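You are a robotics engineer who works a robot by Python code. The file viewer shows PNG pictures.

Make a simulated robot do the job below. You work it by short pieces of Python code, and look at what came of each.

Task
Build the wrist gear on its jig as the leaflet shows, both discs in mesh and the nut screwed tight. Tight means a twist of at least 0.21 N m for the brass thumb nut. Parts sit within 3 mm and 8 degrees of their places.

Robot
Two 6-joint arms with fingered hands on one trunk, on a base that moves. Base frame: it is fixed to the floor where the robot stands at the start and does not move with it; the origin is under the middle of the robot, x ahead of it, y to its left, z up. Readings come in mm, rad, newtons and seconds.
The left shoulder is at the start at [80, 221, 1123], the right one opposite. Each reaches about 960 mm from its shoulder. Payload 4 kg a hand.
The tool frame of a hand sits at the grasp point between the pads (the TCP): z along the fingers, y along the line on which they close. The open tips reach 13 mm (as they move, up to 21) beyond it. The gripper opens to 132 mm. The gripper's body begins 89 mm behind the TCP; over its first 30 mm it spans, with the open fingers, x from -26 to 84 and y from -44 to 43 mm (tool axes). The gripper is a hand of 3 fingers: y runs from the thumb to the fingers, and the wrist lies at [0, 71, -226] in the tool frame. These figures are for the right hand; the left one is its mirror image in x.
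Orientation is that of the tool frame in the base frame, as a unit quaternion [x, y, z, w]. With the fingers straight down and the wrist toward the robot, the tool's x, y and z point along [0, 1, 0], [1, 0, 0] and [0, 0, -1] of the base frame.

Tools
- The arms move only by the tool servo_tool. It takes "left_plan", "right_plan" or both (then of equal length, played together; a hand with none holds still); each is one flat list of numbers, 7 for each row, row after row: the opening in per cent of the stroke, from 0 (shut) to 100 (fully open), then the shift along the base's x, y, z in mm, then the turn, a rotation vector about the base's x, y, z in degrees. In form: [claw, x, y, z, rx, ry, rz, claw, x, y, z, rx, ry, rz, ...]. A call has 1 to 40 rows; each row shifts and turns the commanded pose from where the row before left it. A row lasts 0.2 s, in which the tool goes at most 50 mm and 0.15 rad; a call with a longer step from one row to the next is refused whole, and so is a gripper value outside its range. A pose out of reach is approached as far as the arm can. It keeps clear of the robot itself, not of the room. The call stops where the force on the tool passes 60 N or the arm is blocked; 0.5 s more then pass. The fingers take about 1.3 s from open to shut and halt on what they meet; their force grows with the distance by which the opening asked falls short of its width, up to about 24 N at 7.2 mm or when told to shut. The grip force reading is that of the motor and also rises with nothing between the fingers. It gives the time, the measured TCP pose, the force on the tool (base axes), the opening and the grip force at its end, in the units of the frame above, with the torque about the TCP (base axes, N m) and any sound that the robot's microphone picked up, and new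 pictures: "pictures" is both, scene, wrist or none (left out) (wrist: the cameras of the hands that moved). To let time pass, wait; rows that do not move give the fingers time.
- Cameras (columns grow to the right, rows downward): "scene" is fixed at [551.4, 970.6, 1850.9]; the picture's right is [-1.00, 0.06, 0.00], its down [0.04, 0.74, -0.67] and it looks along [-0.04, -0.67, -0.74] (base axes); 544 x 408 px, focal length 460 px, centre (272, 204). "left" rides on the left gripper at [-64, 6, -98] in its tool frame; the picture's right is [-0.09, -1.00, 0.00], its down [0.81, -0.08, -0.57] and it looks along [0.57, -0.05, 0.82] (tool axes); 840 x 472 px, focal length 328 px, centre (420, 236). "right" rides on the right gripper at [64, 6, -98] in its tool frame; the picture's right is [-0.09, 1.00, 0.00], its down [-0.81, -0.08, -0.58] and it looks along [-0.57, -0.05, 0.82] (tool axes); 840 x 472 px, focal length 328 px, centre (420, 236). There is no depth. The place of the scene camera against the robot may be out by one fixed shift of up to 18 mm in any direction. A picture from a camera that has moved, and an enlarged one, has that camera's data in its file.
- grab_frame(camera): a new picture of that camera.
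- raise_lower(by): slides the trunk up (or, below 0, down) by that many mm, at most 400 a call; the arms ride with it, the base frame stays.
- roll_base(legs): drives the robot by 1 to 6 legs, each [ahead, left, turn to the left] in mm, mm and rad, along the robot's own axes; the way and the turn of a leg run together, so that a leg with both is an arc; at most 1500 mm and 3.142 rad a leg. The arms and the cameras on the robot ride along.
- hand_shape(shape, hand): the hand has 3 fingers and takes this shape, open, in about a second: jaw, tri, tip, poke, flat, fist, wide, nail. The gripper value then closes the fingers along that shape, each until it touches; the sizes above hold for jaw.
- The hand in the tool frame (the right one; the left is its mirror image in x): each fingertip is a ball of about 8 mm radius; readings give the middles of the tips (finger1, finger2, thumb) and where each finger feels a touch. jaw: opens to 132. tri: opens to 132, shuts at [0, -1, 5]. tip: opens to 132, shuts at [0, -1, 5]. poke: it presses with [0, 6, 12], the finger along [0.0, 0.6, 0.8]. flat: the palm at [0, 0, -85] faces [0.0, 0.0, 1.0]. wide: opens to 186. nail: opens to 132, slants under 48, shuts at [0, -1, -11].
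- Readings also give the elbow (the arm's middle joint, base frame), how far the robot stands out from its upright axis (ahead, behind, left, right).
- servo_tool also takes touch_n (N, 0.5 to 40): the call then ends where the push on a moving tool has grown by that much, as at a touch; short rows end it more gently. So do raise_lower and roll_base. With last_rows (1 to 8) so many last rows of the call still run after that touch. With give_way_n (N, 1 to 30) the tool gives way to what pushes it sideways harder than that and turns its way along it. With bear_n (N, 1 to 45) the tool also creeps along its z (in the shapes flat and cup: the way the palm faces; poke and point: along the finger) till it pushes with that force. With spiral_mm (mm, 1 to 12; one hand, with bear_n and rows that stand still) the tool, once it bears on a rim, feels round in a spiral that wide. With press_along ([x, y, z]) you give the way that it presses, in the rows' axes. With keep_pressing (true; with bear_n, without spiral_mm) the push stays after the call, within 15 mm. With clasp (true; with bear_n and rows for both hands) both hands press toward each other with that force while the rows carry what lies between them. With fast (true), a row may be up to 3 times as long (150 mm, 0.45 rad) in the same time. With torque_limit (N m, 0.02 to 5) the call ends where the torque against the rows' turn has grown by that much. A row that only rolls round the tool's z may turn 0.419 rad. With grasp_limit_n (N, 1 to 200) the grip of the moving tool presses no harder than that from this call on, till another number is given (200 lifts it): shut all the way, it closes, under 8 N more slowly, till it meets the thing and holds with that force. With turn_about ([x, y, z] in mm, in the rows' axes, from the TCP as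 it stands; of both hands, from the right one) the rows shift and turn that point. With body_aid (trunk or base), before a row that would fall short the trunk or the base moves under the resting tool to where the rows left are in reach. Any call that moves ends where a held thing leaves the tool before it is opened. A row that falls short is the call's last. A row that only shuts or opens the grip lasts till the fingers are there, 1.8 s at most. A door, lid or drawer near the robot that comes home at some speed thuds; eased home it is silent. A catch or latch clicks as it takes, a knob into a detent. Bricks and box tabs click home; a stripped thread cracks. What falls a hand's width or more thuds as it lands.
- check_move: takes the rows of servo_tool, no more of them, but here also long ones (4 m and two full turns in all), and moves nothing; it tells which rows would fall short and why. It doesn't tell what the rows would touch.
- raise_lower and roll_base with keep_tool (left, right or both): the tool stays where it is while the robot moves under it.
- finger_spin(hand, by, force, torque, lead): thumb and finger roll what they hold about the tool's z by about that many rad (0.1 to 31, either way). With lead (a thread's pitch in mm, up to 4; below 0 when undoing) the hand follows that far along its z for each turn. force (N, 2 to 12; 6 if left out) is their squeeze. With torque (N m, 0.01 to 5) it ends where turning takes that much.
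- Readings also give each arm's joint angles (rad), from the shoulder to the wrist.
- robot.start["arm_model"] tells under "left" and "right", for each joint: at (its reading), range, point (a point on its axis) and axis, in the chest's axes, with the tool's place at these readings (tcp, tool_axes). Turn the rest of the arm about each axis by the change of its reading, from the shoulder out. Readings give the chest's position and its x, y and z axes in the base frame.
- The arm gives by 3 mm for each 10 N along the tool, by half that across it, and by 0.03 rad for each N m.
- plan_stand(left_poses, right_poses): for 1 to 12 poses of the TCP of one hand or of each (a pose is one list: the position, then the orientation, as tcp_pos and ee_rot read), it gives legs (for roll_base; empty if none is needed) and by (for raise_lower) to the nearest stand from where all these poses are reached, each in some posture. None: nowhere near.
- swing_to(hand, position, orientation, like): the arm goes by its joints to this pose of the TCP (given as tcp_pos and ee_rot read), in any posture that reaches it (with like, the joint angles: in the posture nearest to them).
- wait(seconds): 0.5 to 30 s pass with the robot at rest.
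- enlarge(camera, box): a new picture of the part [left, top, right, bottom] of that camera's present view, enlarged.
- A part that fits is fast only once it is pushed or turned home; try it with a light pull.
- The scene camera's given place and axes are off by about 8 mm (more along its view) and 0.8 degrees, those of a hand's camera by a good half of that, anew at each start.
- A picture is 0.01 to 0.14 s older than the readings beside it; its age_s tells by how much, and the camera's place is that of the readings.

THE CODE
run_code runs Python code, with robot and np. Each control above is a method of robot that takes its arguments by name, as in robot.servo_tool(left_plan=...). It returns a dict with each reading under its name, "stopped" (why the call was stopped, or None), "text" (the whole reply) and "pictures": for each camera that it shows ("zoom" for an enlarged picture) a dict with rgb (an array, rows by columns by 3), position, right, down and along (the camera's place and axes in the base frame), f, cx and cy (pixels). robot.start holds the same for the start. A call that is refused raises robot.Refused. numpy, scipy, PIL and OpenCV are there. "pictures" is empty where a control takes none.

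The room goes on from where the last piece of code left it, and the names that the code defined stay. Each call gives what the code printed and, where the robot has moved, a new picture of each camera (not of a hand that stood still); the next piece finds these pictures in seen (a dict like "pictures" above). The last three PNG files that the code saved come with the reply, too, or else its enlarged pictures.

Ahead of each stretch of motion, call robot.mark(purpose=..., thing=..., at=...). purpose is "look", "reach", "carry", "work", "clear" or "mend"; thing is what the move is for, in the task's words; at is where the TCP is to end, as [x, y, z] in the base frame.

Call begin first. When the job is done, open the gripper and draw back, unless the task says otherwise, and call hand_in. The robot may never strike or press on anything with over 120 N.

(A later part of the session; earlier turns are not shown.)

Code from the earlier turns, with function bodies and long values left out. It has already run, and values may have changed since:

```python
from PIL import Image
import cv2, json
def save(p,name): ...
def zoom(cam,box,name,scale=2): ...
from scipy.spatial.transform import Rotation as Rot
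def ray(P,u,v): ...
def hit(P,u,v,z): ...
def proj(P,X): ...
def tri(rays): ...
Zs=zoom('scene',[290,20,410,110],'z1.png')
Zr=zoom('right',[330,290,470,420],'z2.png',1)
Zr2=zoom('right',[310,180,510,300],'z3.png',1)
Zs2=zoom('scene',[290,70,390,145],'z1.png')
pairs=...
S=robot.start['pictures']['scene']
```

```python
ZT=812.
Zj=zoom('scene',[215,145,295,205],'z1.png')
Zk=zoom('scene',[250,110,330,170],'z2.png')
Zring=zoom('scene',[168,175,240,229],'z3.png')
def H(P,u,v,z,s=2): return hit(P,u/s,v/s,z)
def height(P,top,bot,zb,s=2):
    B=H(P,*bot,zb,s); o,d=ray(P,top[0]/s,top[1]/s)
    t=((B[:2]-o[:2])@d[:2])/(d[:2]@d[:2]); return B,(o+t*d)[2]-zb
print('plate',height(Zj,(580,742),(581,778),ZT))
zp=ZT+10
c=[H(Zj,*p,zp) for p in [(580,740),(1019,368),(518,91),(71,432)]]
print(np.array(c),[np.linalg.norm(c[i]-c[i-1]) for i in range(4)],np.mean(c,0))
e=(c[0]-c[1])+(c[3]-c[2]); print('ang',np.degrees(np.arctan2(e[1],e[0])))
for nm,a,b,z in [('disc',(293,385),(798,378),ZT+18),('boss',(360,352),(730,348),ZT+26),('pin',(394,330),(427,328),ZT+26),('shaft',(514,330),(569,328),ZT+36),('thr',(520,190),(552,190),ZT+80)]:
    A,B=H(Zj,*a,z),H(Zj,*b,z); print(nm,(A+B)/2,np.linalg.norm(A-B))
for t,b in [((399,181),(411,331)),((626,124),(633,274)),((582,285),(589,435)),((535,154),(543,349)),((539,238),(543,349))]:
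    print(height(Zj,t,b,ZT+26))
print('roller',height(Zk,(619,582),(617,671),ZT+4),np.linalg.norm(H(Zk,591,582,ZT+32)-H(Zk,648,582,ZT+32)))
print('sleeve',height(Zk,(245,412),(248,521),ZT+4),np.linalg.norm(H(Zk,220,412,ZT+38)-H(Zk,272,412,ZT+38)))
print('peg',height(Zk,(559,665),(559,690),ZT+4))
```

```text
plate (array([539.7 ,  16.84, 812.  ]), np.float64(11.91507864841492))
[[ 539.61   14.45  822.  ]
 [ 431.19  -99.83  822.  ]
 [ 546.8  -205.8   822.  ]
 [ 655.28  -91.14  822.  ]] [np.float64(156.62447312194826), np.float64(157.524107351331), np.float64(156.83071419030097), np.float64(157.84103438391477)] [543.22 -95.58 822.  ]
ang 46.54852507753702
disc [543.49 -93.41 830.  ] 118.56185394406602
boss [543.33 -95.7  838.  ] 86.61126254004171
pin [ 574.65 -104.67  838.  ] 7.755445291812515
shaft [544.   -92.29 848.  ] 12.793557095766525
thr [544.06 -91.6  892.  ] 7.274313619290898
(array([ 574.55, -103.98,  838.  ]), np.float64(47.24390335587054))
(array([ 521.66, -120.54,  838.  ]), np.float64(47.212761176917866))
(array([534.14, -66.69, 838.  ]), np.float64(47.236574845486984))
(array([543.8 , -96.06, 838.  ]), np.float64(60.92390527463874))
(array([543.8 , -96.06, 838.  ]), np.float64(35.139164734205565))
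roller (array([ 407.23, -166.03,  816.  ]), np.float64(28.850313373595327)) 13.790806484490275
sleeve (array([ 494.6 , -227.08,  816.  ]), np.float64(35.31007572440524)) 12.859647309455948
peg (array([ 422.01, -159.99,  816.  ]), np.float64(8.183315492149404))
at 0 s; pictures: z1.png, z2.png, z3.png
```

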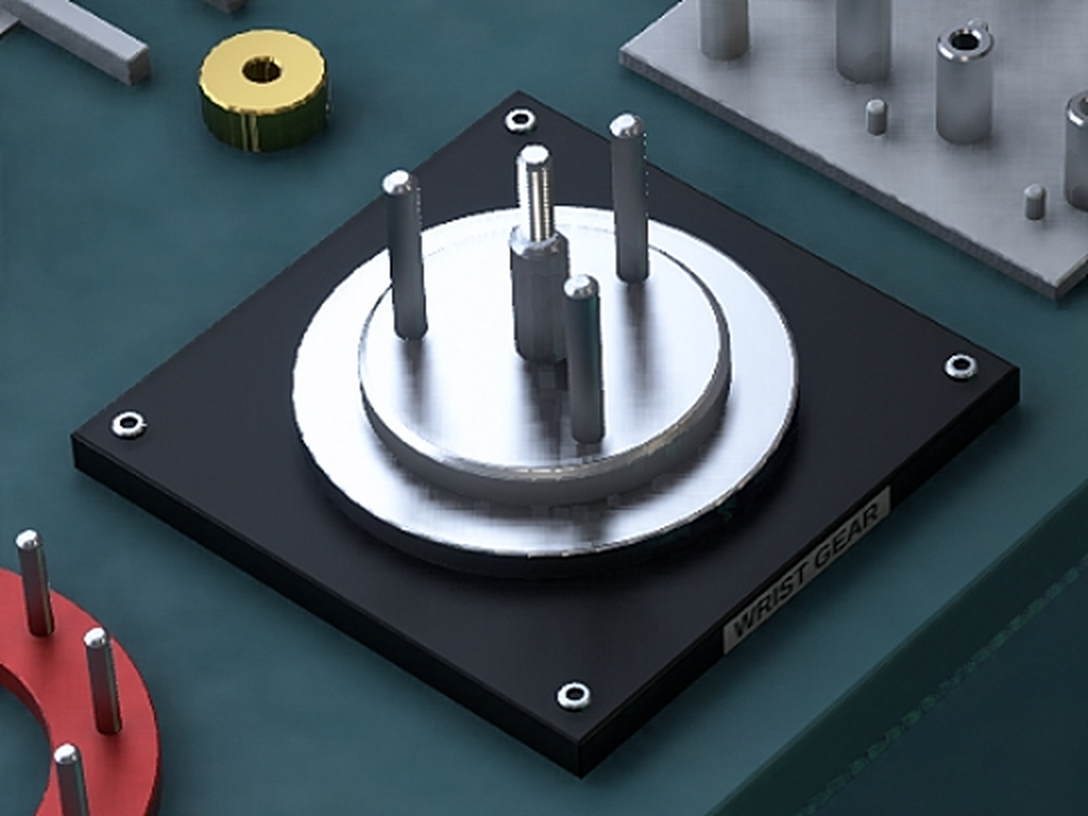

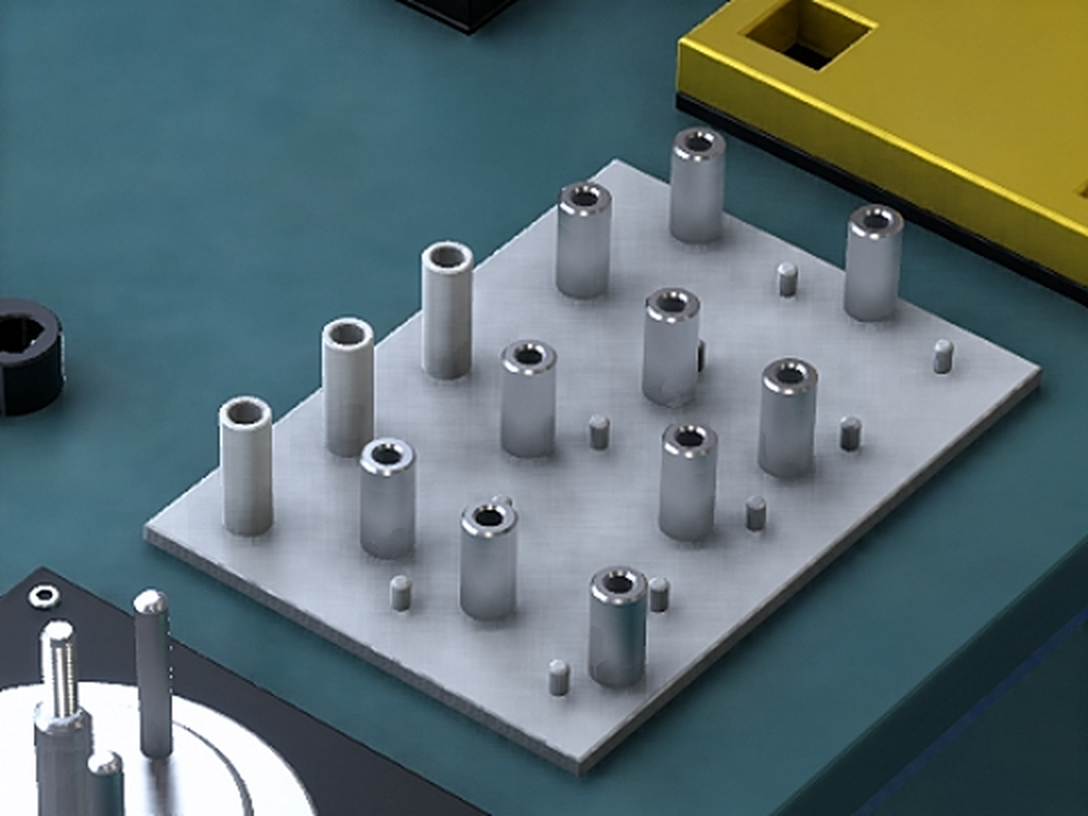

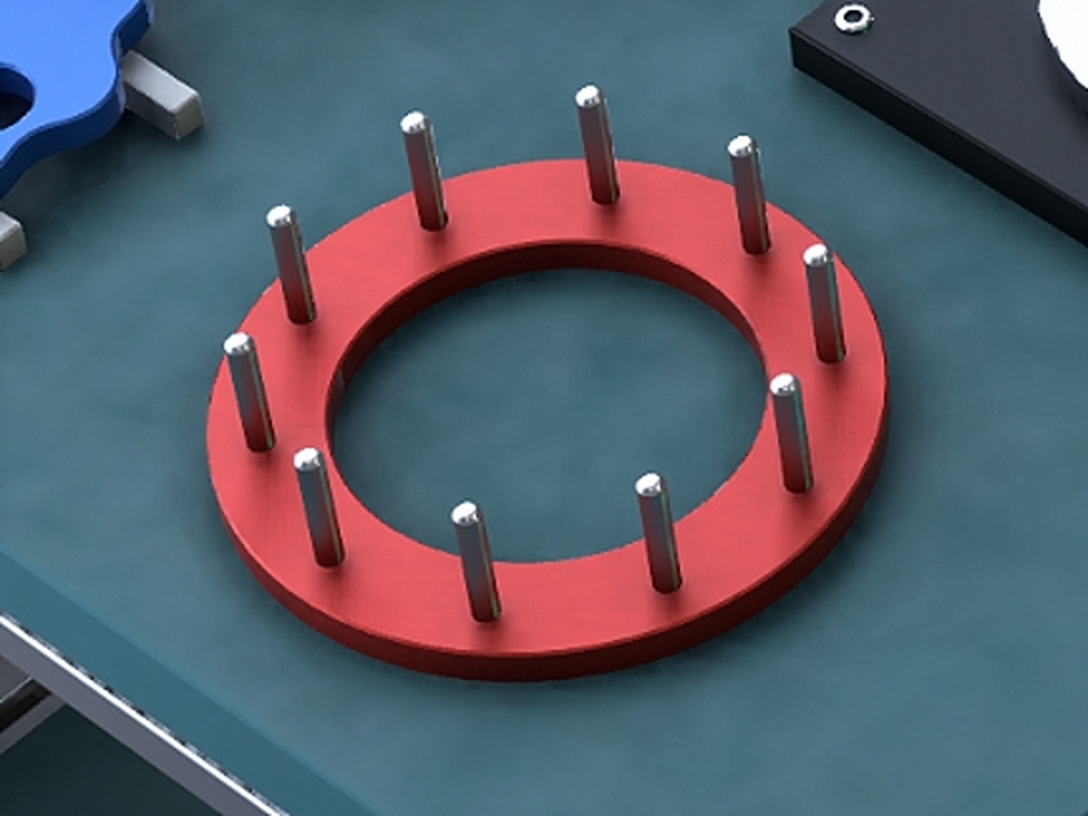

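```python
from scipy.optimize import least_squares
def circ(P2):
    P2=np.asarray(P2)[:,:2]; A=np.c_[2*P2,np.ones(len(P2))]; s=np.linalg.lstsq(A,(P2**2).sum(1),rcond=None)[0]
    r=np.sqrt(s[2]+s[0]**2+s[1]**2); return s[:2],r,np.std(np.linalg.norm(P2-s[:2],axis=1))
tops=[(588,94),(741,145),(817,254),(784,383),(649,484),(465,513),(307,458),(237,343),(280,214),(414,121)]
print(height(Zring,(465,513),(487,613),ZT+9))
print('thick',height(Zring,(520,655),(525,682),ZT))
T=np.array([H(Zring,*t,ZT+9+30) for t in tops]); c,r,s=circ(T); print(c,r,s, np.degrees(np.arctan2(*(T[:,:2]-c).T[::-1]))%36)
print(circ([H(Zring,*t,ZT+9) for t in [(207,425),(886,385),(565,158),(525,655),(300,595),(800,555)]]))
print(circ([H(Zring,*t,ZT+9) for t in [(326,415),(560,240),(535,563),(768,390),(700,278)]]))
AM=robot.start['arm_model']
def fk(h,q,all=False):
    m=AM[h]; R=np.eye(3); t=np.zeros(3); pts=[]; axs=[]
    for i in range(7):
        a=np.array(m['axis'][i]); p=np.array(m['point'][i]); pts.append(R@p+t); axs.append(R@a)
        if i==2: continue
        Ri=Rot.from_rotvec(a/np.linalg.norm(a)*(q[i]-m['at'][i])).as_matrix()
        t=R@(p-Ri@p)+t; R=R@Ri
    P=R@np.array(m['tcp'])+t; Rt=R@np.array(m['tool_axes']).T
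    return (P,Rt,np.array(pts),np.array(axs)) if all else (P,Rt)
for h in ['left','right']:
    P,Rt,pts,axs=fk(h,[0,0,0,0,0,0,0],True); print(h,P,Rt,pts,axs,sep='\n')
```

```text
(array([711.54,  68.82, 821.  ]), np.float64(29.640438997229012))
thick (array([704.68,  79.3 , 812.  ]), np.float64(8.146899492484636))
[702.49  12.76] 57.301898532510634 0.244395824526342 [8.38 8.48 8.79 9.   8.38 8.16 8.52 8.92 8.71 8.41]
(array([701.96,  12.25]), np.float64(68.01432417531223), np.float64(0.12216700008092607))
(array([702.2 ,  12.25]), np.float64(44.11717639316487), np.float64(0.25354830163006964))
left
[ 170.32  220.72 -934.39]
[[ 0.    0.76  0.65]
 [ 1.   -0.    0.  ]
 [ 0.    0.65 -0.76]]
[[  76.    220.2   104.1 ]
 [  76.41  220.28    0.5 ]
 [  76.72  220.36 -111.98]
 [ 115.59  220.46 -374.36]
 [  77.98  220.47 -483.88]
 [  78.72  220.59 -716.41]
 [  78.99  220.7  -786.42]]
[[-0. -0.  1.]
 [-0. -1. -0.]
 [ 0.  0.  0.]
 [-0. -1. -0.]
 [-0. -0.  1.]
 [-0. -1. -0.]
 [-0. -0.  1.]]
right
[ 170.28 -220.9  -934.71]
[[-0.    0.76  0.65]
 [ 1.   -0.    0.  ]
 [ 0.    0.65 -0.76]]
[[  76.   -221.4   103.9 ]
 [  76.4  -221.4     0.3 ]
 [  76.74 -221.32 -112.21]
 [ 115.52 -221.15 -374.56]
 [  77.93 -221.1  -484.16]
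 [  78.67 -221.01 -716.77]
 [  78.91 -221.   -786.79]]
[[ 0.  0. -1.]
 [ 0. -1. -0.]
 [ 0.  0.  0.]
 [ 0. -1. -0.]
 [ 0.  0. -1.]
 [ 0. -1. -0.]
 [ 0.  0. -1.]]
at 0 s; pictures: none, as the robot has not moved
```

```python
TH=np.radians(-43.45)
RT=Rot.from_euler('z',TH).as_matrix()
def toT(p): return RT.T@np.asarray(p,float)
def frT(p): return RT@np.asarray(p,float)
Zl=zoom('scene',[160,20,280,135],'z1.png')
Zc=zoom('scene',[95,105,215,195],'z2.png')
R0=robot.start['pictures']['right']
for n,P,u,v,z in [('leaf foot L',Zl,213,403,ZT+2),('leaf foot2',Zl,420,262,ZT+2),('leaf base',Zl,87,332,ZT+2),('cap',Zc,298,105,ZT+4),('spacer',Zc,378,155,ZT+8),('blue',Zc,299,325,ZT+18),('green',Zc,449,235,ZT+18),('tray',Zc,297,167,ZT+30),('tray',Zc,183,100,ZT+30),('tray',Zc,135,278,ZT+30),
   ('cornerL',S,91,157,ZT),('cornerF',S,222,247,ZT),('nut',Zj,262/2,68/2,ZT+14),('orange',Zr,424,216,ZT+10),('orange_s',Zs,210,177,ZT+10),('panelbase',Zr,418,103,ZT+15),('postbase',Zr,480,75,ZT+15),('panel foot',Zr,388,107,ZT+15),('rail',Zr,478,192,ZT+10),('rail2',Zr,366,283,ZT+10),('leaf R foot',Zr,418,372,ZT)]:
    print(n,toT(hit(P,u,v,z)))
print('post top',[ (toT(a),b) for a,b in [tri([ray(Zs,183/2,294/2),ray(Zr,614,266)]),tri([ray(Zs,183/2,294/2),ray(Zr,700,208)]),tri([ray(Zs,183/2,294/2),ray(Zr,791,146)])]])
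print('panel top',[ (toT(a),b) for a,b in [tri([ray(Zs,626/2,171/2),ray(Zr,264,354)]),tri([ray(Zs,503/2,253/2),ray(Zr,375,268)]),tri([ray(Zs,775/2,66/2),ray(Zr,146,447)])]])
# leaflet top-left corner: plane contains foot line; edge lies in plane Y=const
F=toT(hit(Zl,213,403,ZT+2)); o,d=ray(Zl,67,118); o=toT(o); d=toT(d); print('leaf top',o+d*(F[1]-o[1])/d[1])
```

```text
leaf foot L [743.56 261.21 814.  ]
leaf foot2 [745.12 -55.29 814.  ]
leaf base [928.33 264.47 814.  ]
cap [880.15 339.67 816.  ]
spacer [782.02 343.26 820.  ]
blue [676.01 510.72 830.  ]
green [664.45 378.29 830.  ]
tray [795.4  407.34 842.  ]
tray [923.84 411.45 842.  ]
tray [789.96 560.78 842.  ]
cornerL [945.42 589.79 812.  ]
cornerF [344.16 576.55 812.  ]
nut [589.6  264.43 826.  ]
orange [ 652.19 -446.41  822.  ]
orange_s [ 662.73 -442.45  822.  ]
panelbase [ 585.75 -360.86  827.  ]
postbase [ 598.89 -321.77  827.  ]
panel foot [ 574.6  -373.83  827.  ]
rail [ 663.83 -407.66  822.  ]
rail2 [ 664.14 -525.88  822.  ]
leaf R foot [ 762.78 -605.52  812.  ]
post top [(array([ 780.98, -416.64,  819.74]), [0.8919868008911215, 0.8919868008910092]), (array([ 641.11, -218.14,  954.65]), [2.6972974002591394, 2.6972974002591306]), (array([ 566.95, -113.02, 1026.07]), [3.7292289437671364, 3.729228943767154])]
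panel top [(array([ 492.76, -307.09, 1028.13]), [2.8722137045380407, 2.872213704538168]), (array([ 564.08, -346.56,  947.1 ]), [4.64086318424846, 4.640863184248342]), (array([ 520.37, -469.14,  995.17]), [2.934499209995786, 2.9344992099962153])]
leaf top [ 895.76  261.21 1068.89]
at 0 s; pictures: z1.png, z2.png
```

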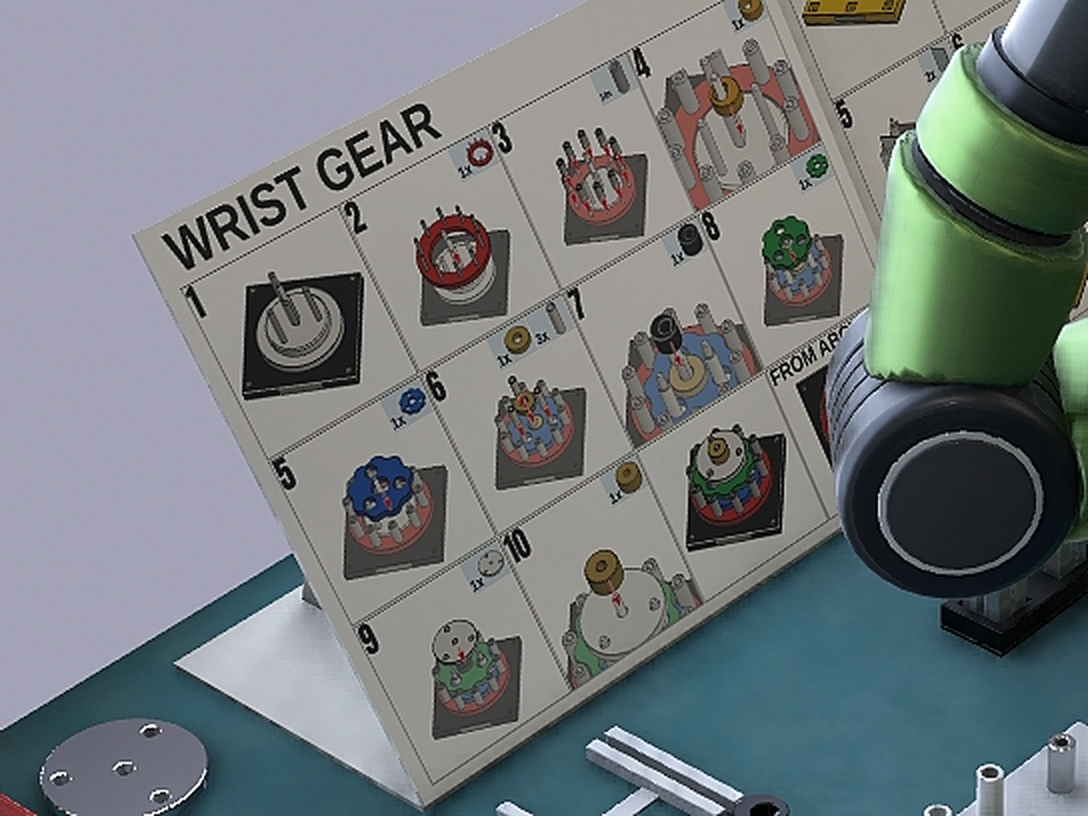

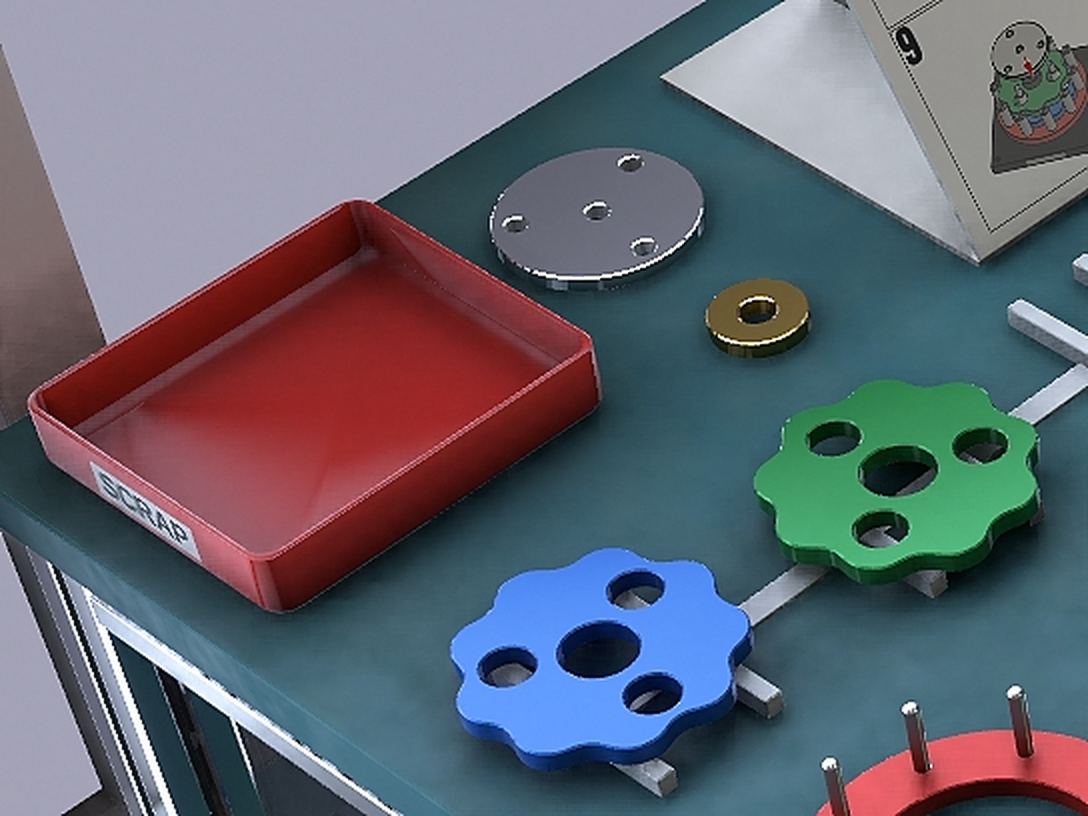

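```python
def Rdown(psi):
    p=np.radians(psi); return np.array([[-np.sin(p),np.cos(p),0],[np.cos(p),np.sin(p),0],[0,0,-1.]]).T
Z0={h:fk(h,[0]*7,True) for h in AM}
WT={h:Z0[h][1].T@(Z0[h][2][5]-Z0[h][0]) for h in AM}; print(WT)
def ik(h,P,Rt):
    # chest frame; returns list of (q,margin)
    W=P+Rt@WT[h]; sh=Z0[h][2][1]; sg=1 if h=='left' else -1
    d=W-sh; yaw=np.arctan2(d[1],d[0]); r=np.hypot(d[0],d[1]); zz=d[2]
    u=Z0[h][2][3]-sh; f=Z0[h][2][5]-Z0[h][2][3]
    L1=np.hypot(u[0],u[2]);L2=np.hypot(f[0],f[2]); a1=np.arctan2(u[0],-u[2]); a2=np.arctan2(f[0],-f[2])
    D=np.hypot(r,zz); c=(D*D-L1*L1-L2*L2)/(2*L1*L2); out=[]
    if abs(c)>1: return out
    for e in [np.arccos(c)]:
        q3=e-a2+a1; q1=np.arctan2(r,-zz)-np.arctan2(L2*np.sin(e),L1+L2*np.cos(e))-a1
        Ra=Rot.from_euler('z',yaw).as_matrix()@Rot.from_euler('y',-(q1+q3)).as_matrix()
        M=Ra.T@Rt@Z0[h][1].T
        a,b,cc=Rot.from_matrix(M).as_euler('ZYZ')
        for (aa,bb,c2) in [(a,b,cc),(a+np.pi,-b,cc+np.pi)]:
            w=lambda x:(x+np.pi)%(2*np.pi)-np.pi
            q=np.array([sg*yaw,q1,0,q3,w(sg*aa),-bb,w(sg*c2)])
            rg=np.array(AM[h]['range']); m=np.minimum(q-rg[:,0],rg[:,1]-q); m[2]=9
            out.append((q,m.min()))
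    return out
q=AM['right']['at']; print(ik('right',*fk('right',q)),q)
q=AM['left']['at']; print(ik('left',*fk('left',q)),q)
TG=dict(jig=(461,304,850),ring=(501,492,820),rack=(462,101,835),blue=(676,511,826),green=(664,378,826),cap=(880,340,815),spacer=(782,343,816),nut=(590,264,820),black=(610,172,820),orange=(660,-445,818))
def scan(X0,Y0,zc,hd=0):
    print('stand',X0,Y0,zc,hd,'  psi 0..345 step 15')
    Rb=Rot.from_euler('z',np.radians(hd)).as_matrix()
    for n,t in TG.items():
        s=''
        for h in ['left','right']:
            for psi in range(0,360,15):
                sol=ik(h,Rb.T@(np.array(t)-[X0,Y0,zc])-[4,0,0],Rb.T@Rdown(psi))
                m=max([m for q,m in sol],default=-1); sing=min([abs(q[5]) for q,m in sol],default=1)
                s+=('s' if sing<0.3 and m>0 else '#' if m>0.15 else '+' if m>0 else '.')
            s+='   '
        print('%7s'%n,s)
for zc in [1123,1223,1323]: scan(20,230,zc)
```

```text
{'left': array([  -0.02,   70.68, -225.62]), 'right': array([   0.02,   70.64, -225.62])}
[(array([-0.01,  1.35,  0.  ,  2.28,  3.14, -1.96, -3.14]), np.float64(-0.27486036549893056)), (array([-0.01,  1.35,  0.  ,  2.28, -0.  ,  1.96,  0.  ]), np.float64(0.05130907590663236))] [-0.00698, 1.35193, 0.0, 2.27957, -0.00489, 1.95582, 0.00367]
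[(array([ 0.31,  0.64,  0.  ,  0.94, -0.22, -1.75, -0.27]), np.float64(0.25527256673119103)), (array([0.31, 0.64, 0.  , 0.94, 2.92, 1.75, 2.87]), np.float64(-0.061268316173117565))] [0.31032, 0.63757, 0.0, 0.94422, -0.21834, -1.75161, -0.27262]
stand 20 230 1123 0   psi 0..345 step 15
    jig ........................   ............++..++......   
   ring ..........++..++........   ..........+####.+####+..   
   rack ......+++.+++...........   ........................   
   blue ........+###..###+......   ............##+.##......   
  green .......+###..###+.......   ........+#####.+####++..   
    cap ........................   ........................   
 spacer .....+#####.+#####+.....   ...........##+.###......   
    nut .......+##..+#++........   .........++##+.+##+.....   
  black .....++##+.+##++........   .........++#+.+##+......   
 orange ........................   ....#####.+#####........   
stand 20 230 1223 0   psi 0..345 step 15
    jig .......+##..##+.........   ..........+###..###+....   
   ring ........+###.+###+......   .........+#####.+#####+.   
   rack ....+###+.+###+.........   .........+##+.+##+......   
   blue .......+####.+####+.....   ..............+.#.......   
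  green ......+####..####+......   .......#######.+######..   
    cap ........................   ........................   
 spacer ......#####.+#####......   ............#+.#........   
    nut .....+####+.####+.......   ........+####+.####+....   
  black ....+####+.+####+.......   ........+####.+###++....   
 orange ........................   .....####.+####.........   
stand 20 230 1323 0   psi 0..345 step 15
    jig .....+####+.####+.......   .........+####+.####+...   
   ring .......+####.+####+.....   ........#######.+#######   
   rack ...+#####.+####+........   ........####+.####+.....   
   blue .....+######.+######+...   ........................   
  green ....++#####++#####++....   .........#####.+####....   
    cap ........................   ........................   
 spacer ........###++###........   ........................   
    nut ....+#####+.#####+......   .......+#####+.######+..   
  black ..++######.+#####++.....   ......++#####.+#####+...   
 orange ........................   .......##++#............
at 0 s; pictures: none, as the robot has not moved
```

```python
for a in [(10,230,1380),(10,230,1440),(10,180,1340),(10,280,1340)]: scan(*a)
scan(10,230,1300,-30)
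for psi in [120,150,210,240]:
    print(psi,[ (q,round(m,2)) for q,m in ik('left',np.array(TG['ring'])-[14,230,1340],Rdown(psi)) if q[5]<0])
for psi in [150,180,250,280]:
    print(psi,[ (q,round(m,2)) for q,m in ik('right',np.array(TG['jig'])-[14,230,1340],Rdown(psi)) if q[5]<0])
```

```text
stand 10 230 1380 0   psi 0..345 step 15
    jig ....+#####++#####+......   ........+#####+.#####+..   
   ring ......+#####.+#####+....   ..........#####.+#####..   
   rack ..+######.+#####+.......   .......+#####.#####+....   
   blue ....########.+########..   ........................   
  green ..++#######++#######++..   ...........###.###......   
    cap ........................   ........................   
 spacer ..........#++#..........   ........................   
    nut ...+######+.######++....   .....++######+.#######++   
  black ..########.########.....   .....+#######.+######+..   
 orange ........................   ........................   
stand 10 230 1440 0   psi 0..345 step 15
    jig ....+#####++######+.....   .......+######++######+.   
   ring .....+######++######+...   ............###+####....   
   rack ++#######.#######++.....   ......+######.######+...   
   blue ......######++######....   ........................   
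  green .....######++######.....   ........................   
    cap ........................   ........................   
 spacer ........................   ........................   
    nut #+########++#########+#.   ......########.########.   
  black ....######.######.......   ....#########.#########.   
 orange ........................   ........................   
stand 10 180 1340 0   psi 0..345 step 15
    jig ......#####.+####+......   .........+####+.#####+..   
   ring .......+####+.#####+....   ...........####++####...   
   rack ...+#####.+#####+.......   ........+####.+####+....   
   blue ...+++######+.#######+++   ........................   
  green ....+######+.######++...   ............##++##......   
    cap ........................   ........................   
 spacer .........##+.###........   ........................   
    nut ....+######.######+.....   ......+#######.#######++   
  black ...+######.+######+.....   ......+######++######+..   
 orange ........................   .......##++###..........   
stand 10 280 1340 0   psi 0..345 step 15
    jig ....+#####.+####+.......   ........+#####.+####+...   
   ring ......+####+.#####+.....   +.....++#######.#######+   
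   rack ..+#####+.######+.......   .......+####.+####+.....   
   blue ....+#######.#######+...   ........................   
  green ...++######.+######+....   ........######.#####....   
    cap ........................   ........................   
 spacer .........##.##..........   ........................   
    nut ...+######.+#####++.....   ......+######++#####++..   
  black ..#######+.########.....   ......+#####+.######+...   
 orange ........................   ........................   
stand 10 230 1300 -30   psi 0..345 step 15
    jig ......+#+++.++##+.......   ........+#####.+#####+..   
   ring ........+####.+####+....   .............##.##......   
   rack ....+###+.####+.........   .......+####+.#####+....   
   blue .......+####+.+####+....   ........................   
  green ......+####+.+####+.....   ........................   
    cap ........###+.####.......   ........................   
 spacer ....++#####+.######+....   ........................   
    nut .....+####+.####+.......   ........#####++#####....   
  black ....+#####.+####+.......   .......######.######....   
 orange ........................   ........................   
120 [(array([ 0.27,  0.04,  0.  ,  1.87,  0.68, -1.67,  1.98]), np.float64(0.34))]
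150 [(array([ 0.22, -0.04,  0.  ,  1.96,  0.46, -1.38,  2.44]), np.float64(0.56))]
210 [(array([ 0.02, -0.06,  0.  ,  1.98, -0.33, -1.3 , -2.65]), np.float64(0.35))]
240 [(array([-0.05,  0.01,  0.  ,  1.91, -0.61, -1.55, -2.15]), np.float64(0.46))]
150 [(array([-0.82,  0.22,  0.  ,  1.73, -0.69, -1.72, -1.99]), np.float64(0.29))]
180 [(array([-0.78,  0.14,  0.  ,  1.83, -0.47, -1.45, -2.43]), np.float64(0.56))]
250 [(array([-0.58,  0.13,  0.  ,  1.85,  0.4 , -1.4 ,  2.55]), np.float64(0.45))]
280 [(array([-0.53,  0.2 ,  0.  ,  1.75,  0.65, -1.65,  2.09]), np.float64(0.36))]
at 0 s; pictures: none, as the robot has not moved
```

```python
LOG=[]
def quat(R): return Rot.from_matrix(R).as_quat().tolist()
def show(r,hs=('left','right')):
    global ST; ST=r; LOG.append({k:v for k,v in r.items() if k!='pictures'})
    print('t',r['time'],'stopped',r['stopped'])
    for h in hs:
        if h+'_tcp_pos' not in r: continue
        R=RT.T@Rot.from_quat(r[h+'_ee_rot']).as_matrix()
        print(h,'T',toT(r[h+'_tcp_pos']),'psi %.2f'%(np.degrees(np.arctan2(R[1,1],R[0,1]))%360),'z',R[:,2].round(3),'F',toT(r[h+'_contact_force']),'M',toT(r[h+'_ft_torque']),'open',r[h+'_opening'],'grip',r[h+'_grasp_force'])
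        print('   q',r[h+'_joint angles'],'tips',r[h+'_fingertips'])
    extra=[l for l in r['text'].split('\n') if not any(l.startswith(k) for k in ['left_','right_','time','trunk travel','robot x','stands out','chest'])]
    if extra: print(extra)
    ex={k:v for k,v in r.items() if 'touch' in k or 'sound' in k}
    if ex: print(ex)
Pl=np.array([470,262,1010.])
sol=[q for q,m in ik('left',Pl-[4,0,1323],Rdown(140)) if q[5]<0][0]; print(sol)
robot.mark(purpose='reach',thing='red ring',at=frT([480,492,1010]).tolist())
r=robot.raise_lower(by=200); show(r)
r=robot.swing_to(hand='left',position=Pl.tolist(),orientation=quat(Rdown(140)),like=sol.tolist()); show(r); print(r['text'])
```

```text
[ 0.25  0.24  0.    2.32  0.62 -2.02  2.62]
t 3.2 stopped None
left T [194.75 794.97 777.6 ] psi 41.04 z [ 0.21  0.43 -0.88] F [-0.01 -0.42  0.  ] M [0.01 0.01 0.01] open 131.9 grip 0.1
   q [0.311, 0.635, 0.0, 0.953, -0.218, -1.759, -0.276] tips [[-12.1, 74.6, 5.1], [11.8, 73.9, 4.5], [-0.1, -76.0, 3.3]]
right T [ 339.12   21.38 1369.9 ] psi 43.45 z [-0. -0. -1.] F [ 0.23  0.49 -0.4 ] M [0.   0.   0.03] open 131.6 grip 0.0
   q [-0.009, 1.356, 0.0, 2.276, -0.005, 1.955, 0.005] tips [[11.6, 74.0, 5.1], [-12.1, 74.0, 4.2], [1.0, -74.9, 4.6]]
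Traceback (most recent call last):
  File "code13", line 20, in <module>
    r=robot.swing_to(hand='left',position=Pl.tolist(),orientation=quat(Rdown(140)),like=sol.tolist()); show(r); print(r['text'])
Refused: it found no way there; nothing moved
at 3 s; pictures: scene, right, left
```

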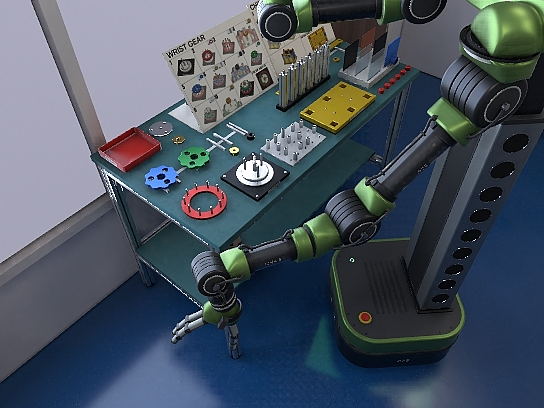

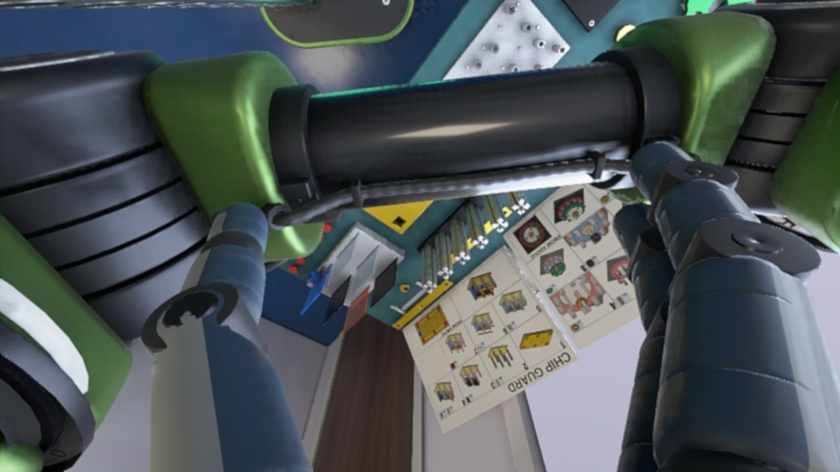

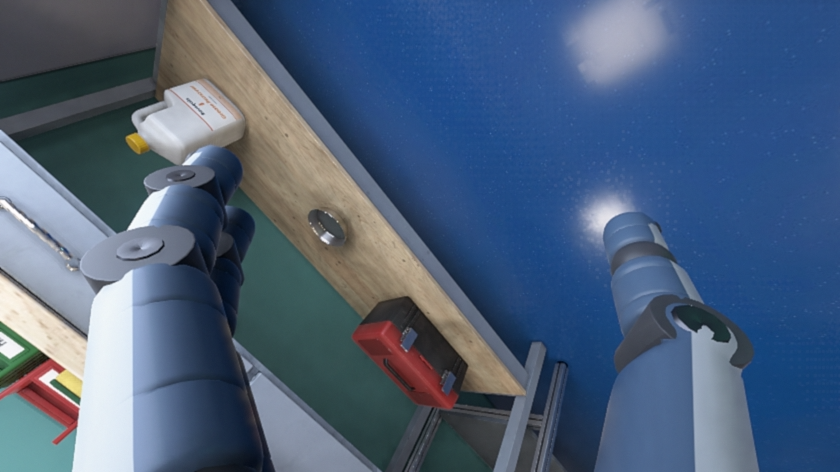

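```python
Za=zoom('scene',[238,55,290,94],'z1.png')
Zfar=zoom('scene',[295,25,395,100],'z2.png')
Za2=zoom('right',[505,210,565,262],'z3.png',1)
L0=robot.start['pictures']['left']; L1=seen['left']
for a,b in [((510,448),(524,392)),((283,266),(327,227)),((523,386),(535,343)),((43,181),(136,144))]:
    X,e=tri([ray(L0,*a),ray(L1,*b)]); print(X,toT(X),e)
```

```text
[ 461.7  1618.97  234.95] [-778.22 1492.85  234.95] [3.592496371963115, 3.5924963719632528]
[1277.83 1141.03  260.77] [ 142.96 1707.15  260.77] [0.9789035364807314, 0.978903536480873]
[ 470.67 1642.24    0.81] [-787.71 1515.91    0.81] [1.647032877445076, 1.647032877445203]
[1663.43  835.85  495.13] [ 632.78 1750.78  495.13] [1.5267463582787328, 1.526746358278744]
at 3 s; pictures: z1.png, z2.png, z3.png
```

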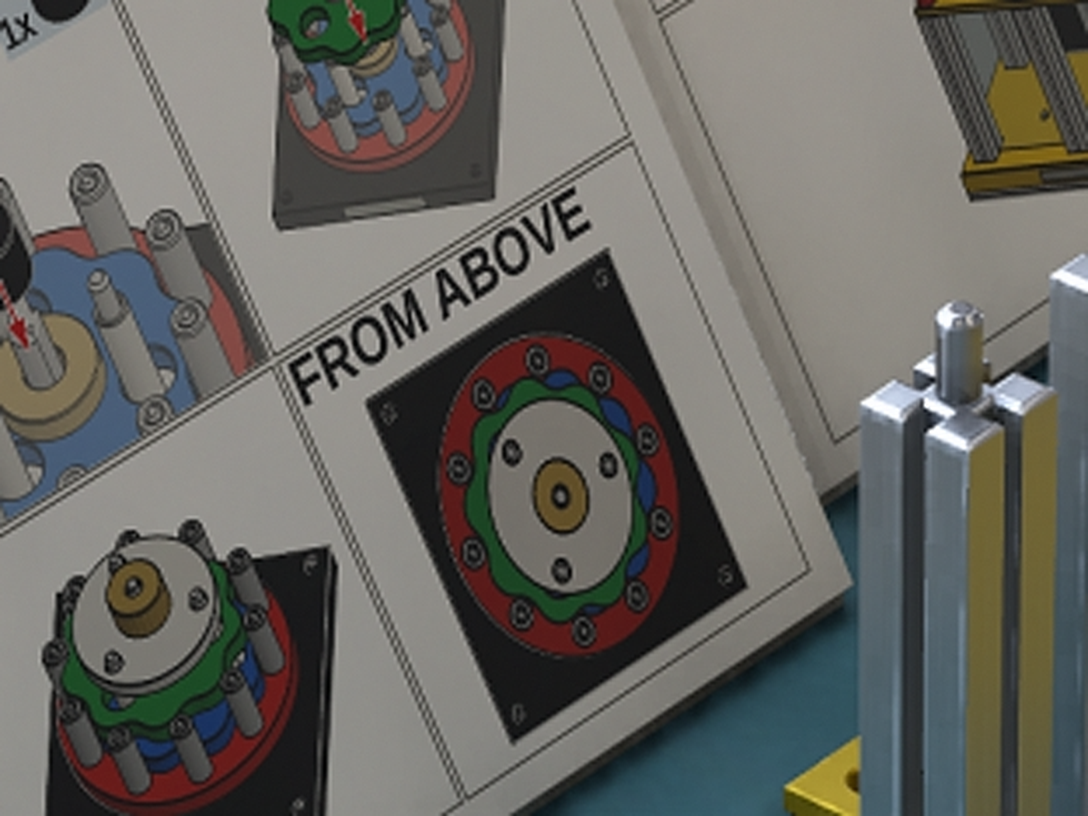

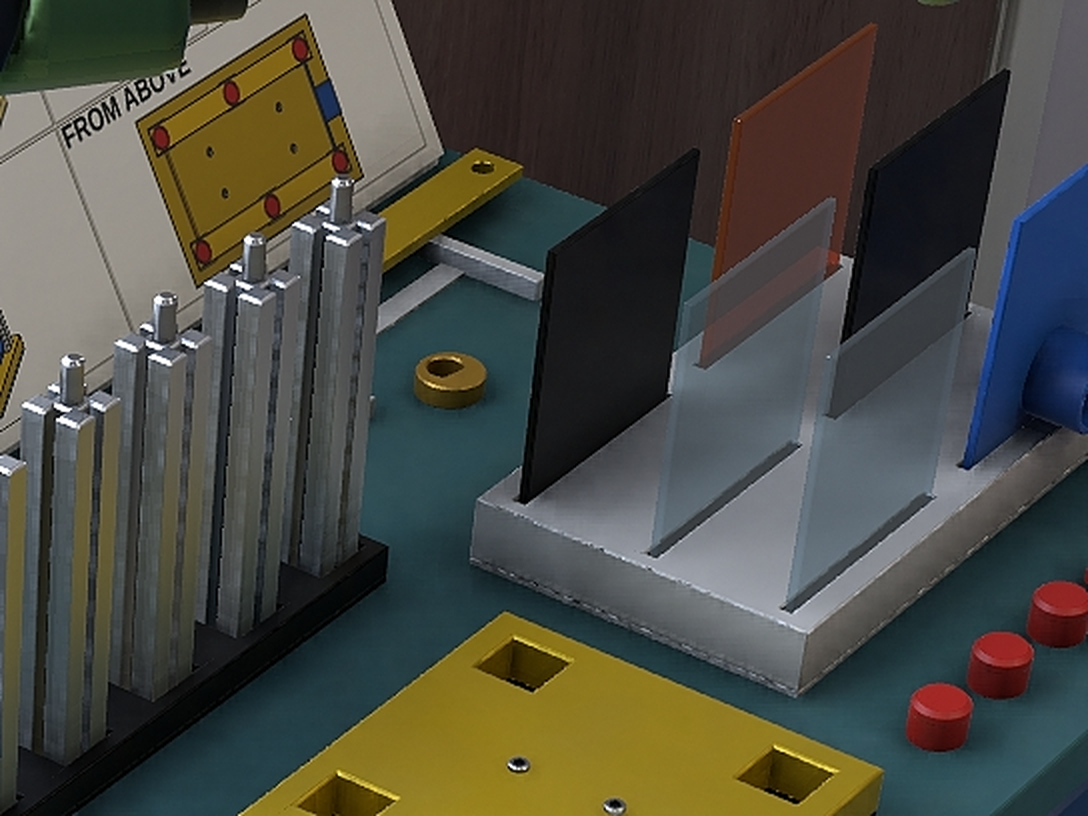

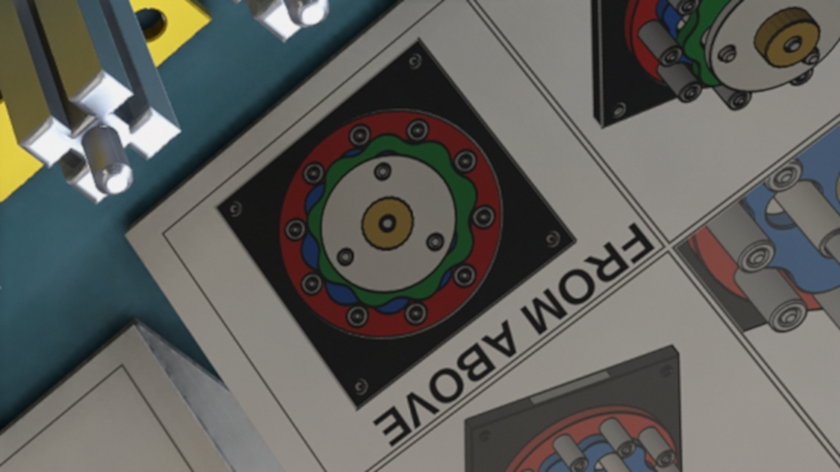

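```python
def rectify(P,corners,name,s=1,N=900):
    src=np.float32(corners)/s; m=50; dst=np.float32([[m,m],[N-m,m],[N-m,N-m],[m,N-m]])
    Hm=cv2.getPerspectiveTransform(src-0.5,dst); im=cv2.warpPerspective(P['rgb'],Hm,(N,N),flags=cv2.INTER_CUBIC)
    im=np.clip(im.astype(float)*1.6,0,255).astype(np.uint8); Image.fromarray(im).save(name); return cv2.getPerspectiveTransform(src,dst)
Hm=rectify(Za2,[(577,242),(357,410),(217,207),(420,38)],'z1.png')
def ap(Hm,p): 
    q=cv2.perspectiveTransform(np.float32([p]),Hm)[0]; return np.c_[450-q[:,1],450-q[:,0]]/5
rol=ap(Hm,[(359,134),(417,130),(465,160),(484,216),(464,274),(416,313),(357,315),(312,284),(295,229),(314,173)])
c,r_,s=circ(rol); print(c,r_,s,np.degrees(np.arctan2(*(rol-c).T[::-1]))%36)
op=ap(Hm,[(382,171),(435,241),(346,256)]); c,r_,s=circ(op); print(c,r_,np.degrees(np.arctan2(*(op-c).T[::-1]))%360)
op=np.array([toT(p) for p in [[574.55,-103.98,0],[521.66,-120.54,0],[534.14,-66.69,0]]]); c,r_,s=circ(op); print('real',c,r_,np.degrees(np.arctan2(*(op[:,:2]-c).T[::-1]))%360)
print('ring pins T',(8.6+43.45)%36)
Hm2=rectify(Za,[(366,399),(609,248),(747,589),(512,745)],'z2.png',2)
Zsh=zoom('scene',[245,150,267,180],'z3.png')
```

```text
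[-1.07 -0.34] 58.24678080298166 0.3494072544477514 [18.47 18.25 18.22 18.2  18.67 18.61 18.05 18.66 18.19 18.25]
[-0.91 -0.03] 31.94364839822228 [151.31  30.14 270.14]
real [461.34 303.13] 31.886720130097036 [ 31.18 270.49 150.32]
ring pins T 16.050000000000004
at 3 s; pictures: z1.png, z2.png, z3.png
```

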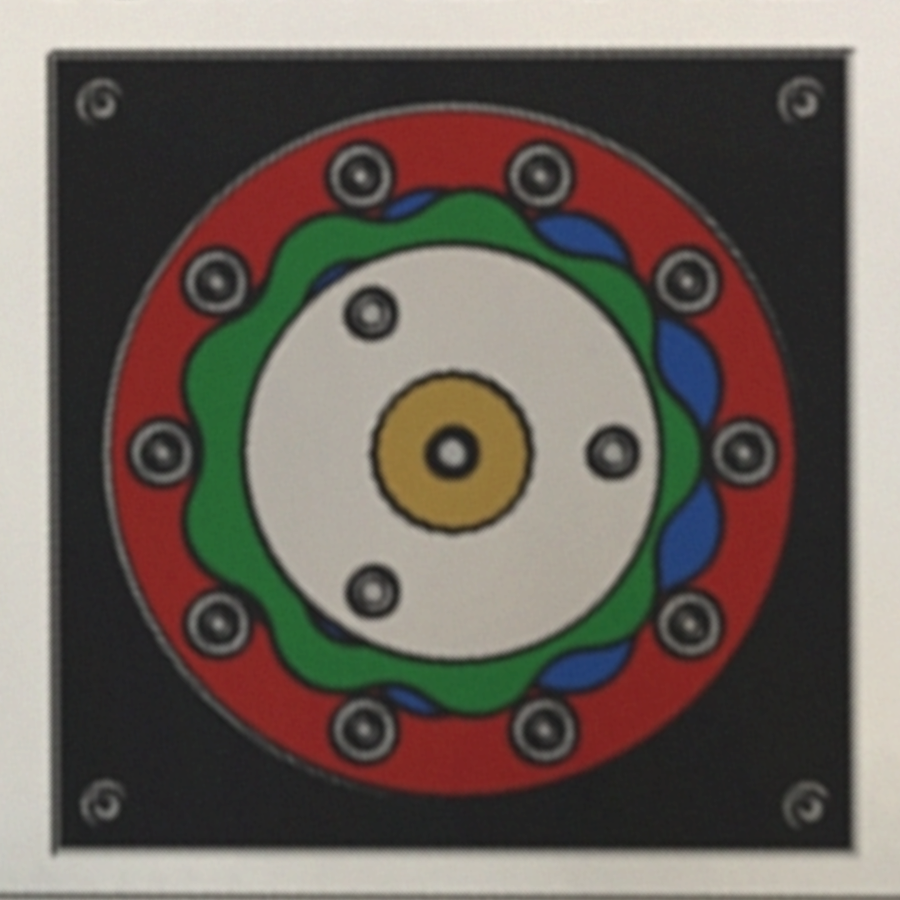

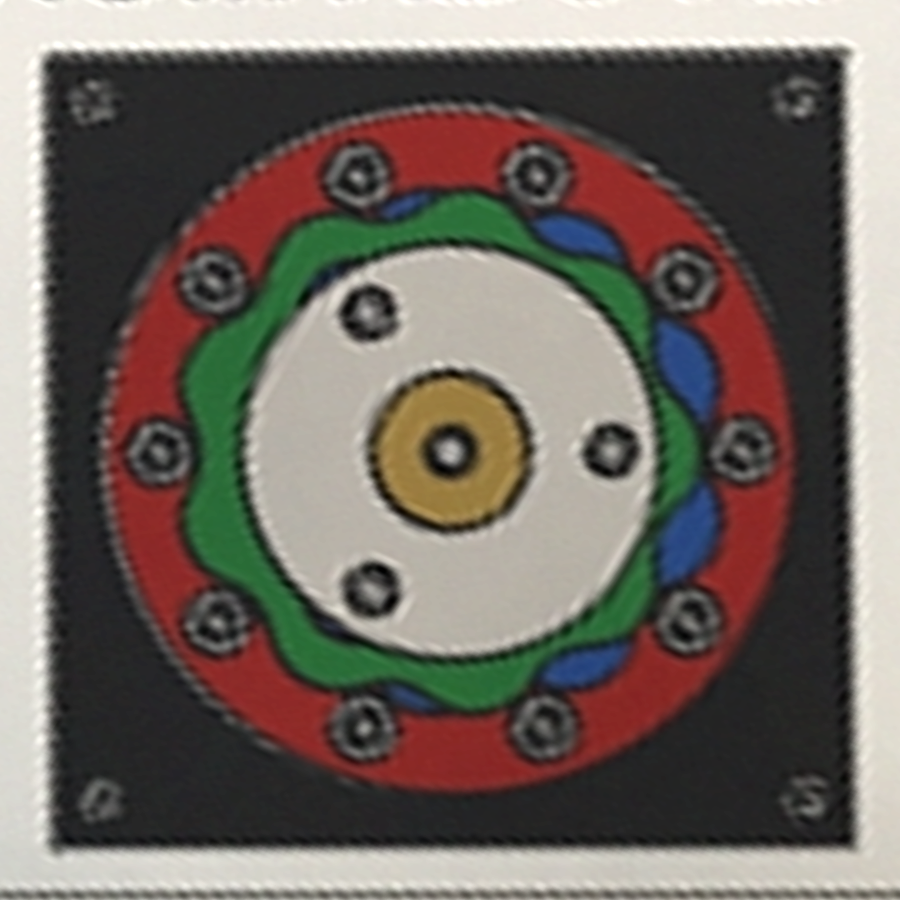

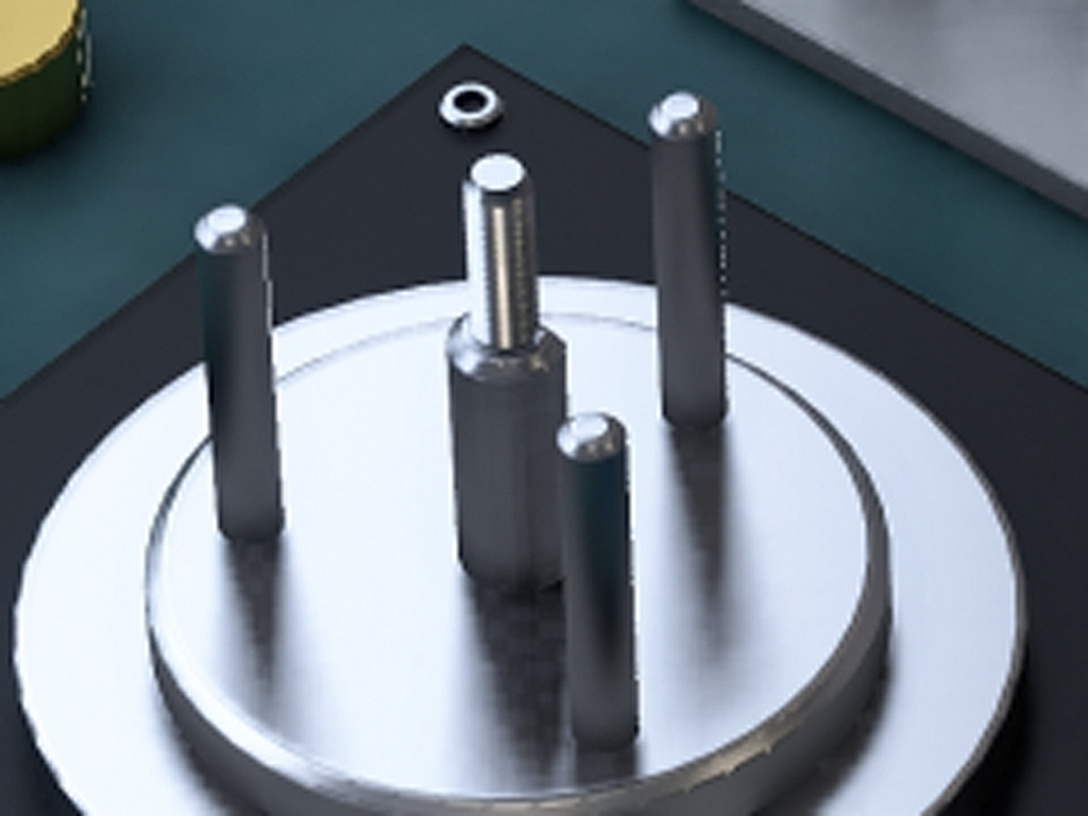

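```python
def best(h,Pc,Rc):
    s=[(q,m) for q,m in ik(h,np.asarray(Pc,float),Rc) if q[5]<0]
    return s[0] if s else (None,-1)
for z in [900,930,960]:
    print(z,[(psi,round(best('left',[487,262,z-1323],Rdown(psi))[1],2)) for psi in [130,140,150,160,170,200,210,220,230]])
```

```text
900 [(130, np.float64(0.21)), (140, np.float64(0.29)), (150, np.float64(0.36)), (160, np.float64(0.28)), (170, np.float64(0.12)), (200, np.float64(0.1)), (210, np.float64(0.26)), (220, np.float64(0.37)), (230, np.float64(0.3))]
930 [(130, np.float64(0.14)), (140, np.float64(0.21)), (150, np.float64(0.28)), (160, np.float64(0.25)), (170, np.float64(0.1)), (200, np.float64(0.08)), (210, np.float64(0.23)), (220, np.float64(0.29)), (230, np.float64(0.23))]
960 [(130, np.float64(0.07)), (140, np.float64(0.14)), (150, np.float64(0.2)), (160, np.float64(0.22)), (170, np.float64(0.08)), (200, np.float64(0.06)), (210, np.float64(0.2)), (220, np.float64(0.21)), (230, np.float64(0.15))]
at 3 s; pictures: none, as the robot has not moved
```

```python
Pl=np.array([489,262,945.])
sol,m=best('left',Pl-[4,0,1323],Rdown(150)); print(sol,m)
robot.mark(purpose='reach',thing='red ring',at=frT([501,492,945]).tolist())
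r=robot.swing_to(hand='left',position=Pl.tolist(),orientation=quat(Rdown(150)),like=sol.tolist()); show(r)
def arc(d,th):
    if abs(th)<1e-6: return [float(d[0]),float(d[1]),0.]
    V=np.array([[np.sin(th),-(1-np.cos(th))],[1-np.cos(th),np.sin(th)]])/th
    v=np.linalg.solve(V,np.asarray(d)[:2]); return [float(v[0]),float(v[1]),float(th)]
print(arc(frT([10,230,0]),TH))
```

```text
[ 0.22  0.13  0.    2.22  0.46 -1.77  2.63] 0.23744350965598615
t 7.7 stopped None
left T [175.03 526.28 944.2 ] psi 193.55 z [-0. -0. -1.] F [-0.65 -0.34  0.6 ] M [ 0.04 -0.04  0.02] open 131.9 grip 0.0
   q [0.218, 0.131, 0.0, 2.234, 0.461, -1.784, 2.635] tips [[-12.1, 74.6, 5.1], [11.8, 73.9, 4.5], [-0.1, -76.0, 3.3]]
right T [ 339.51   19.82 1372.2 ] psi 43.45 z [ 0.  0. -1.] F [ 0.42 -0.01  0.1 ] M [-0.01  0.    0.01] open 131.6 grip 0.0
   q [-0.009, 1.354, 0.0, 2.274, -0.005, 1.957, 0.005] tips [[11.6, 74.0, 5.1], [-12.1, 74.0, 4.2], [1.0, -74.9, 4.6]]
[96.72584217604962, 215.07863607157046, -0.7583455599915362]
at 8 s; pictures: scene, left
```

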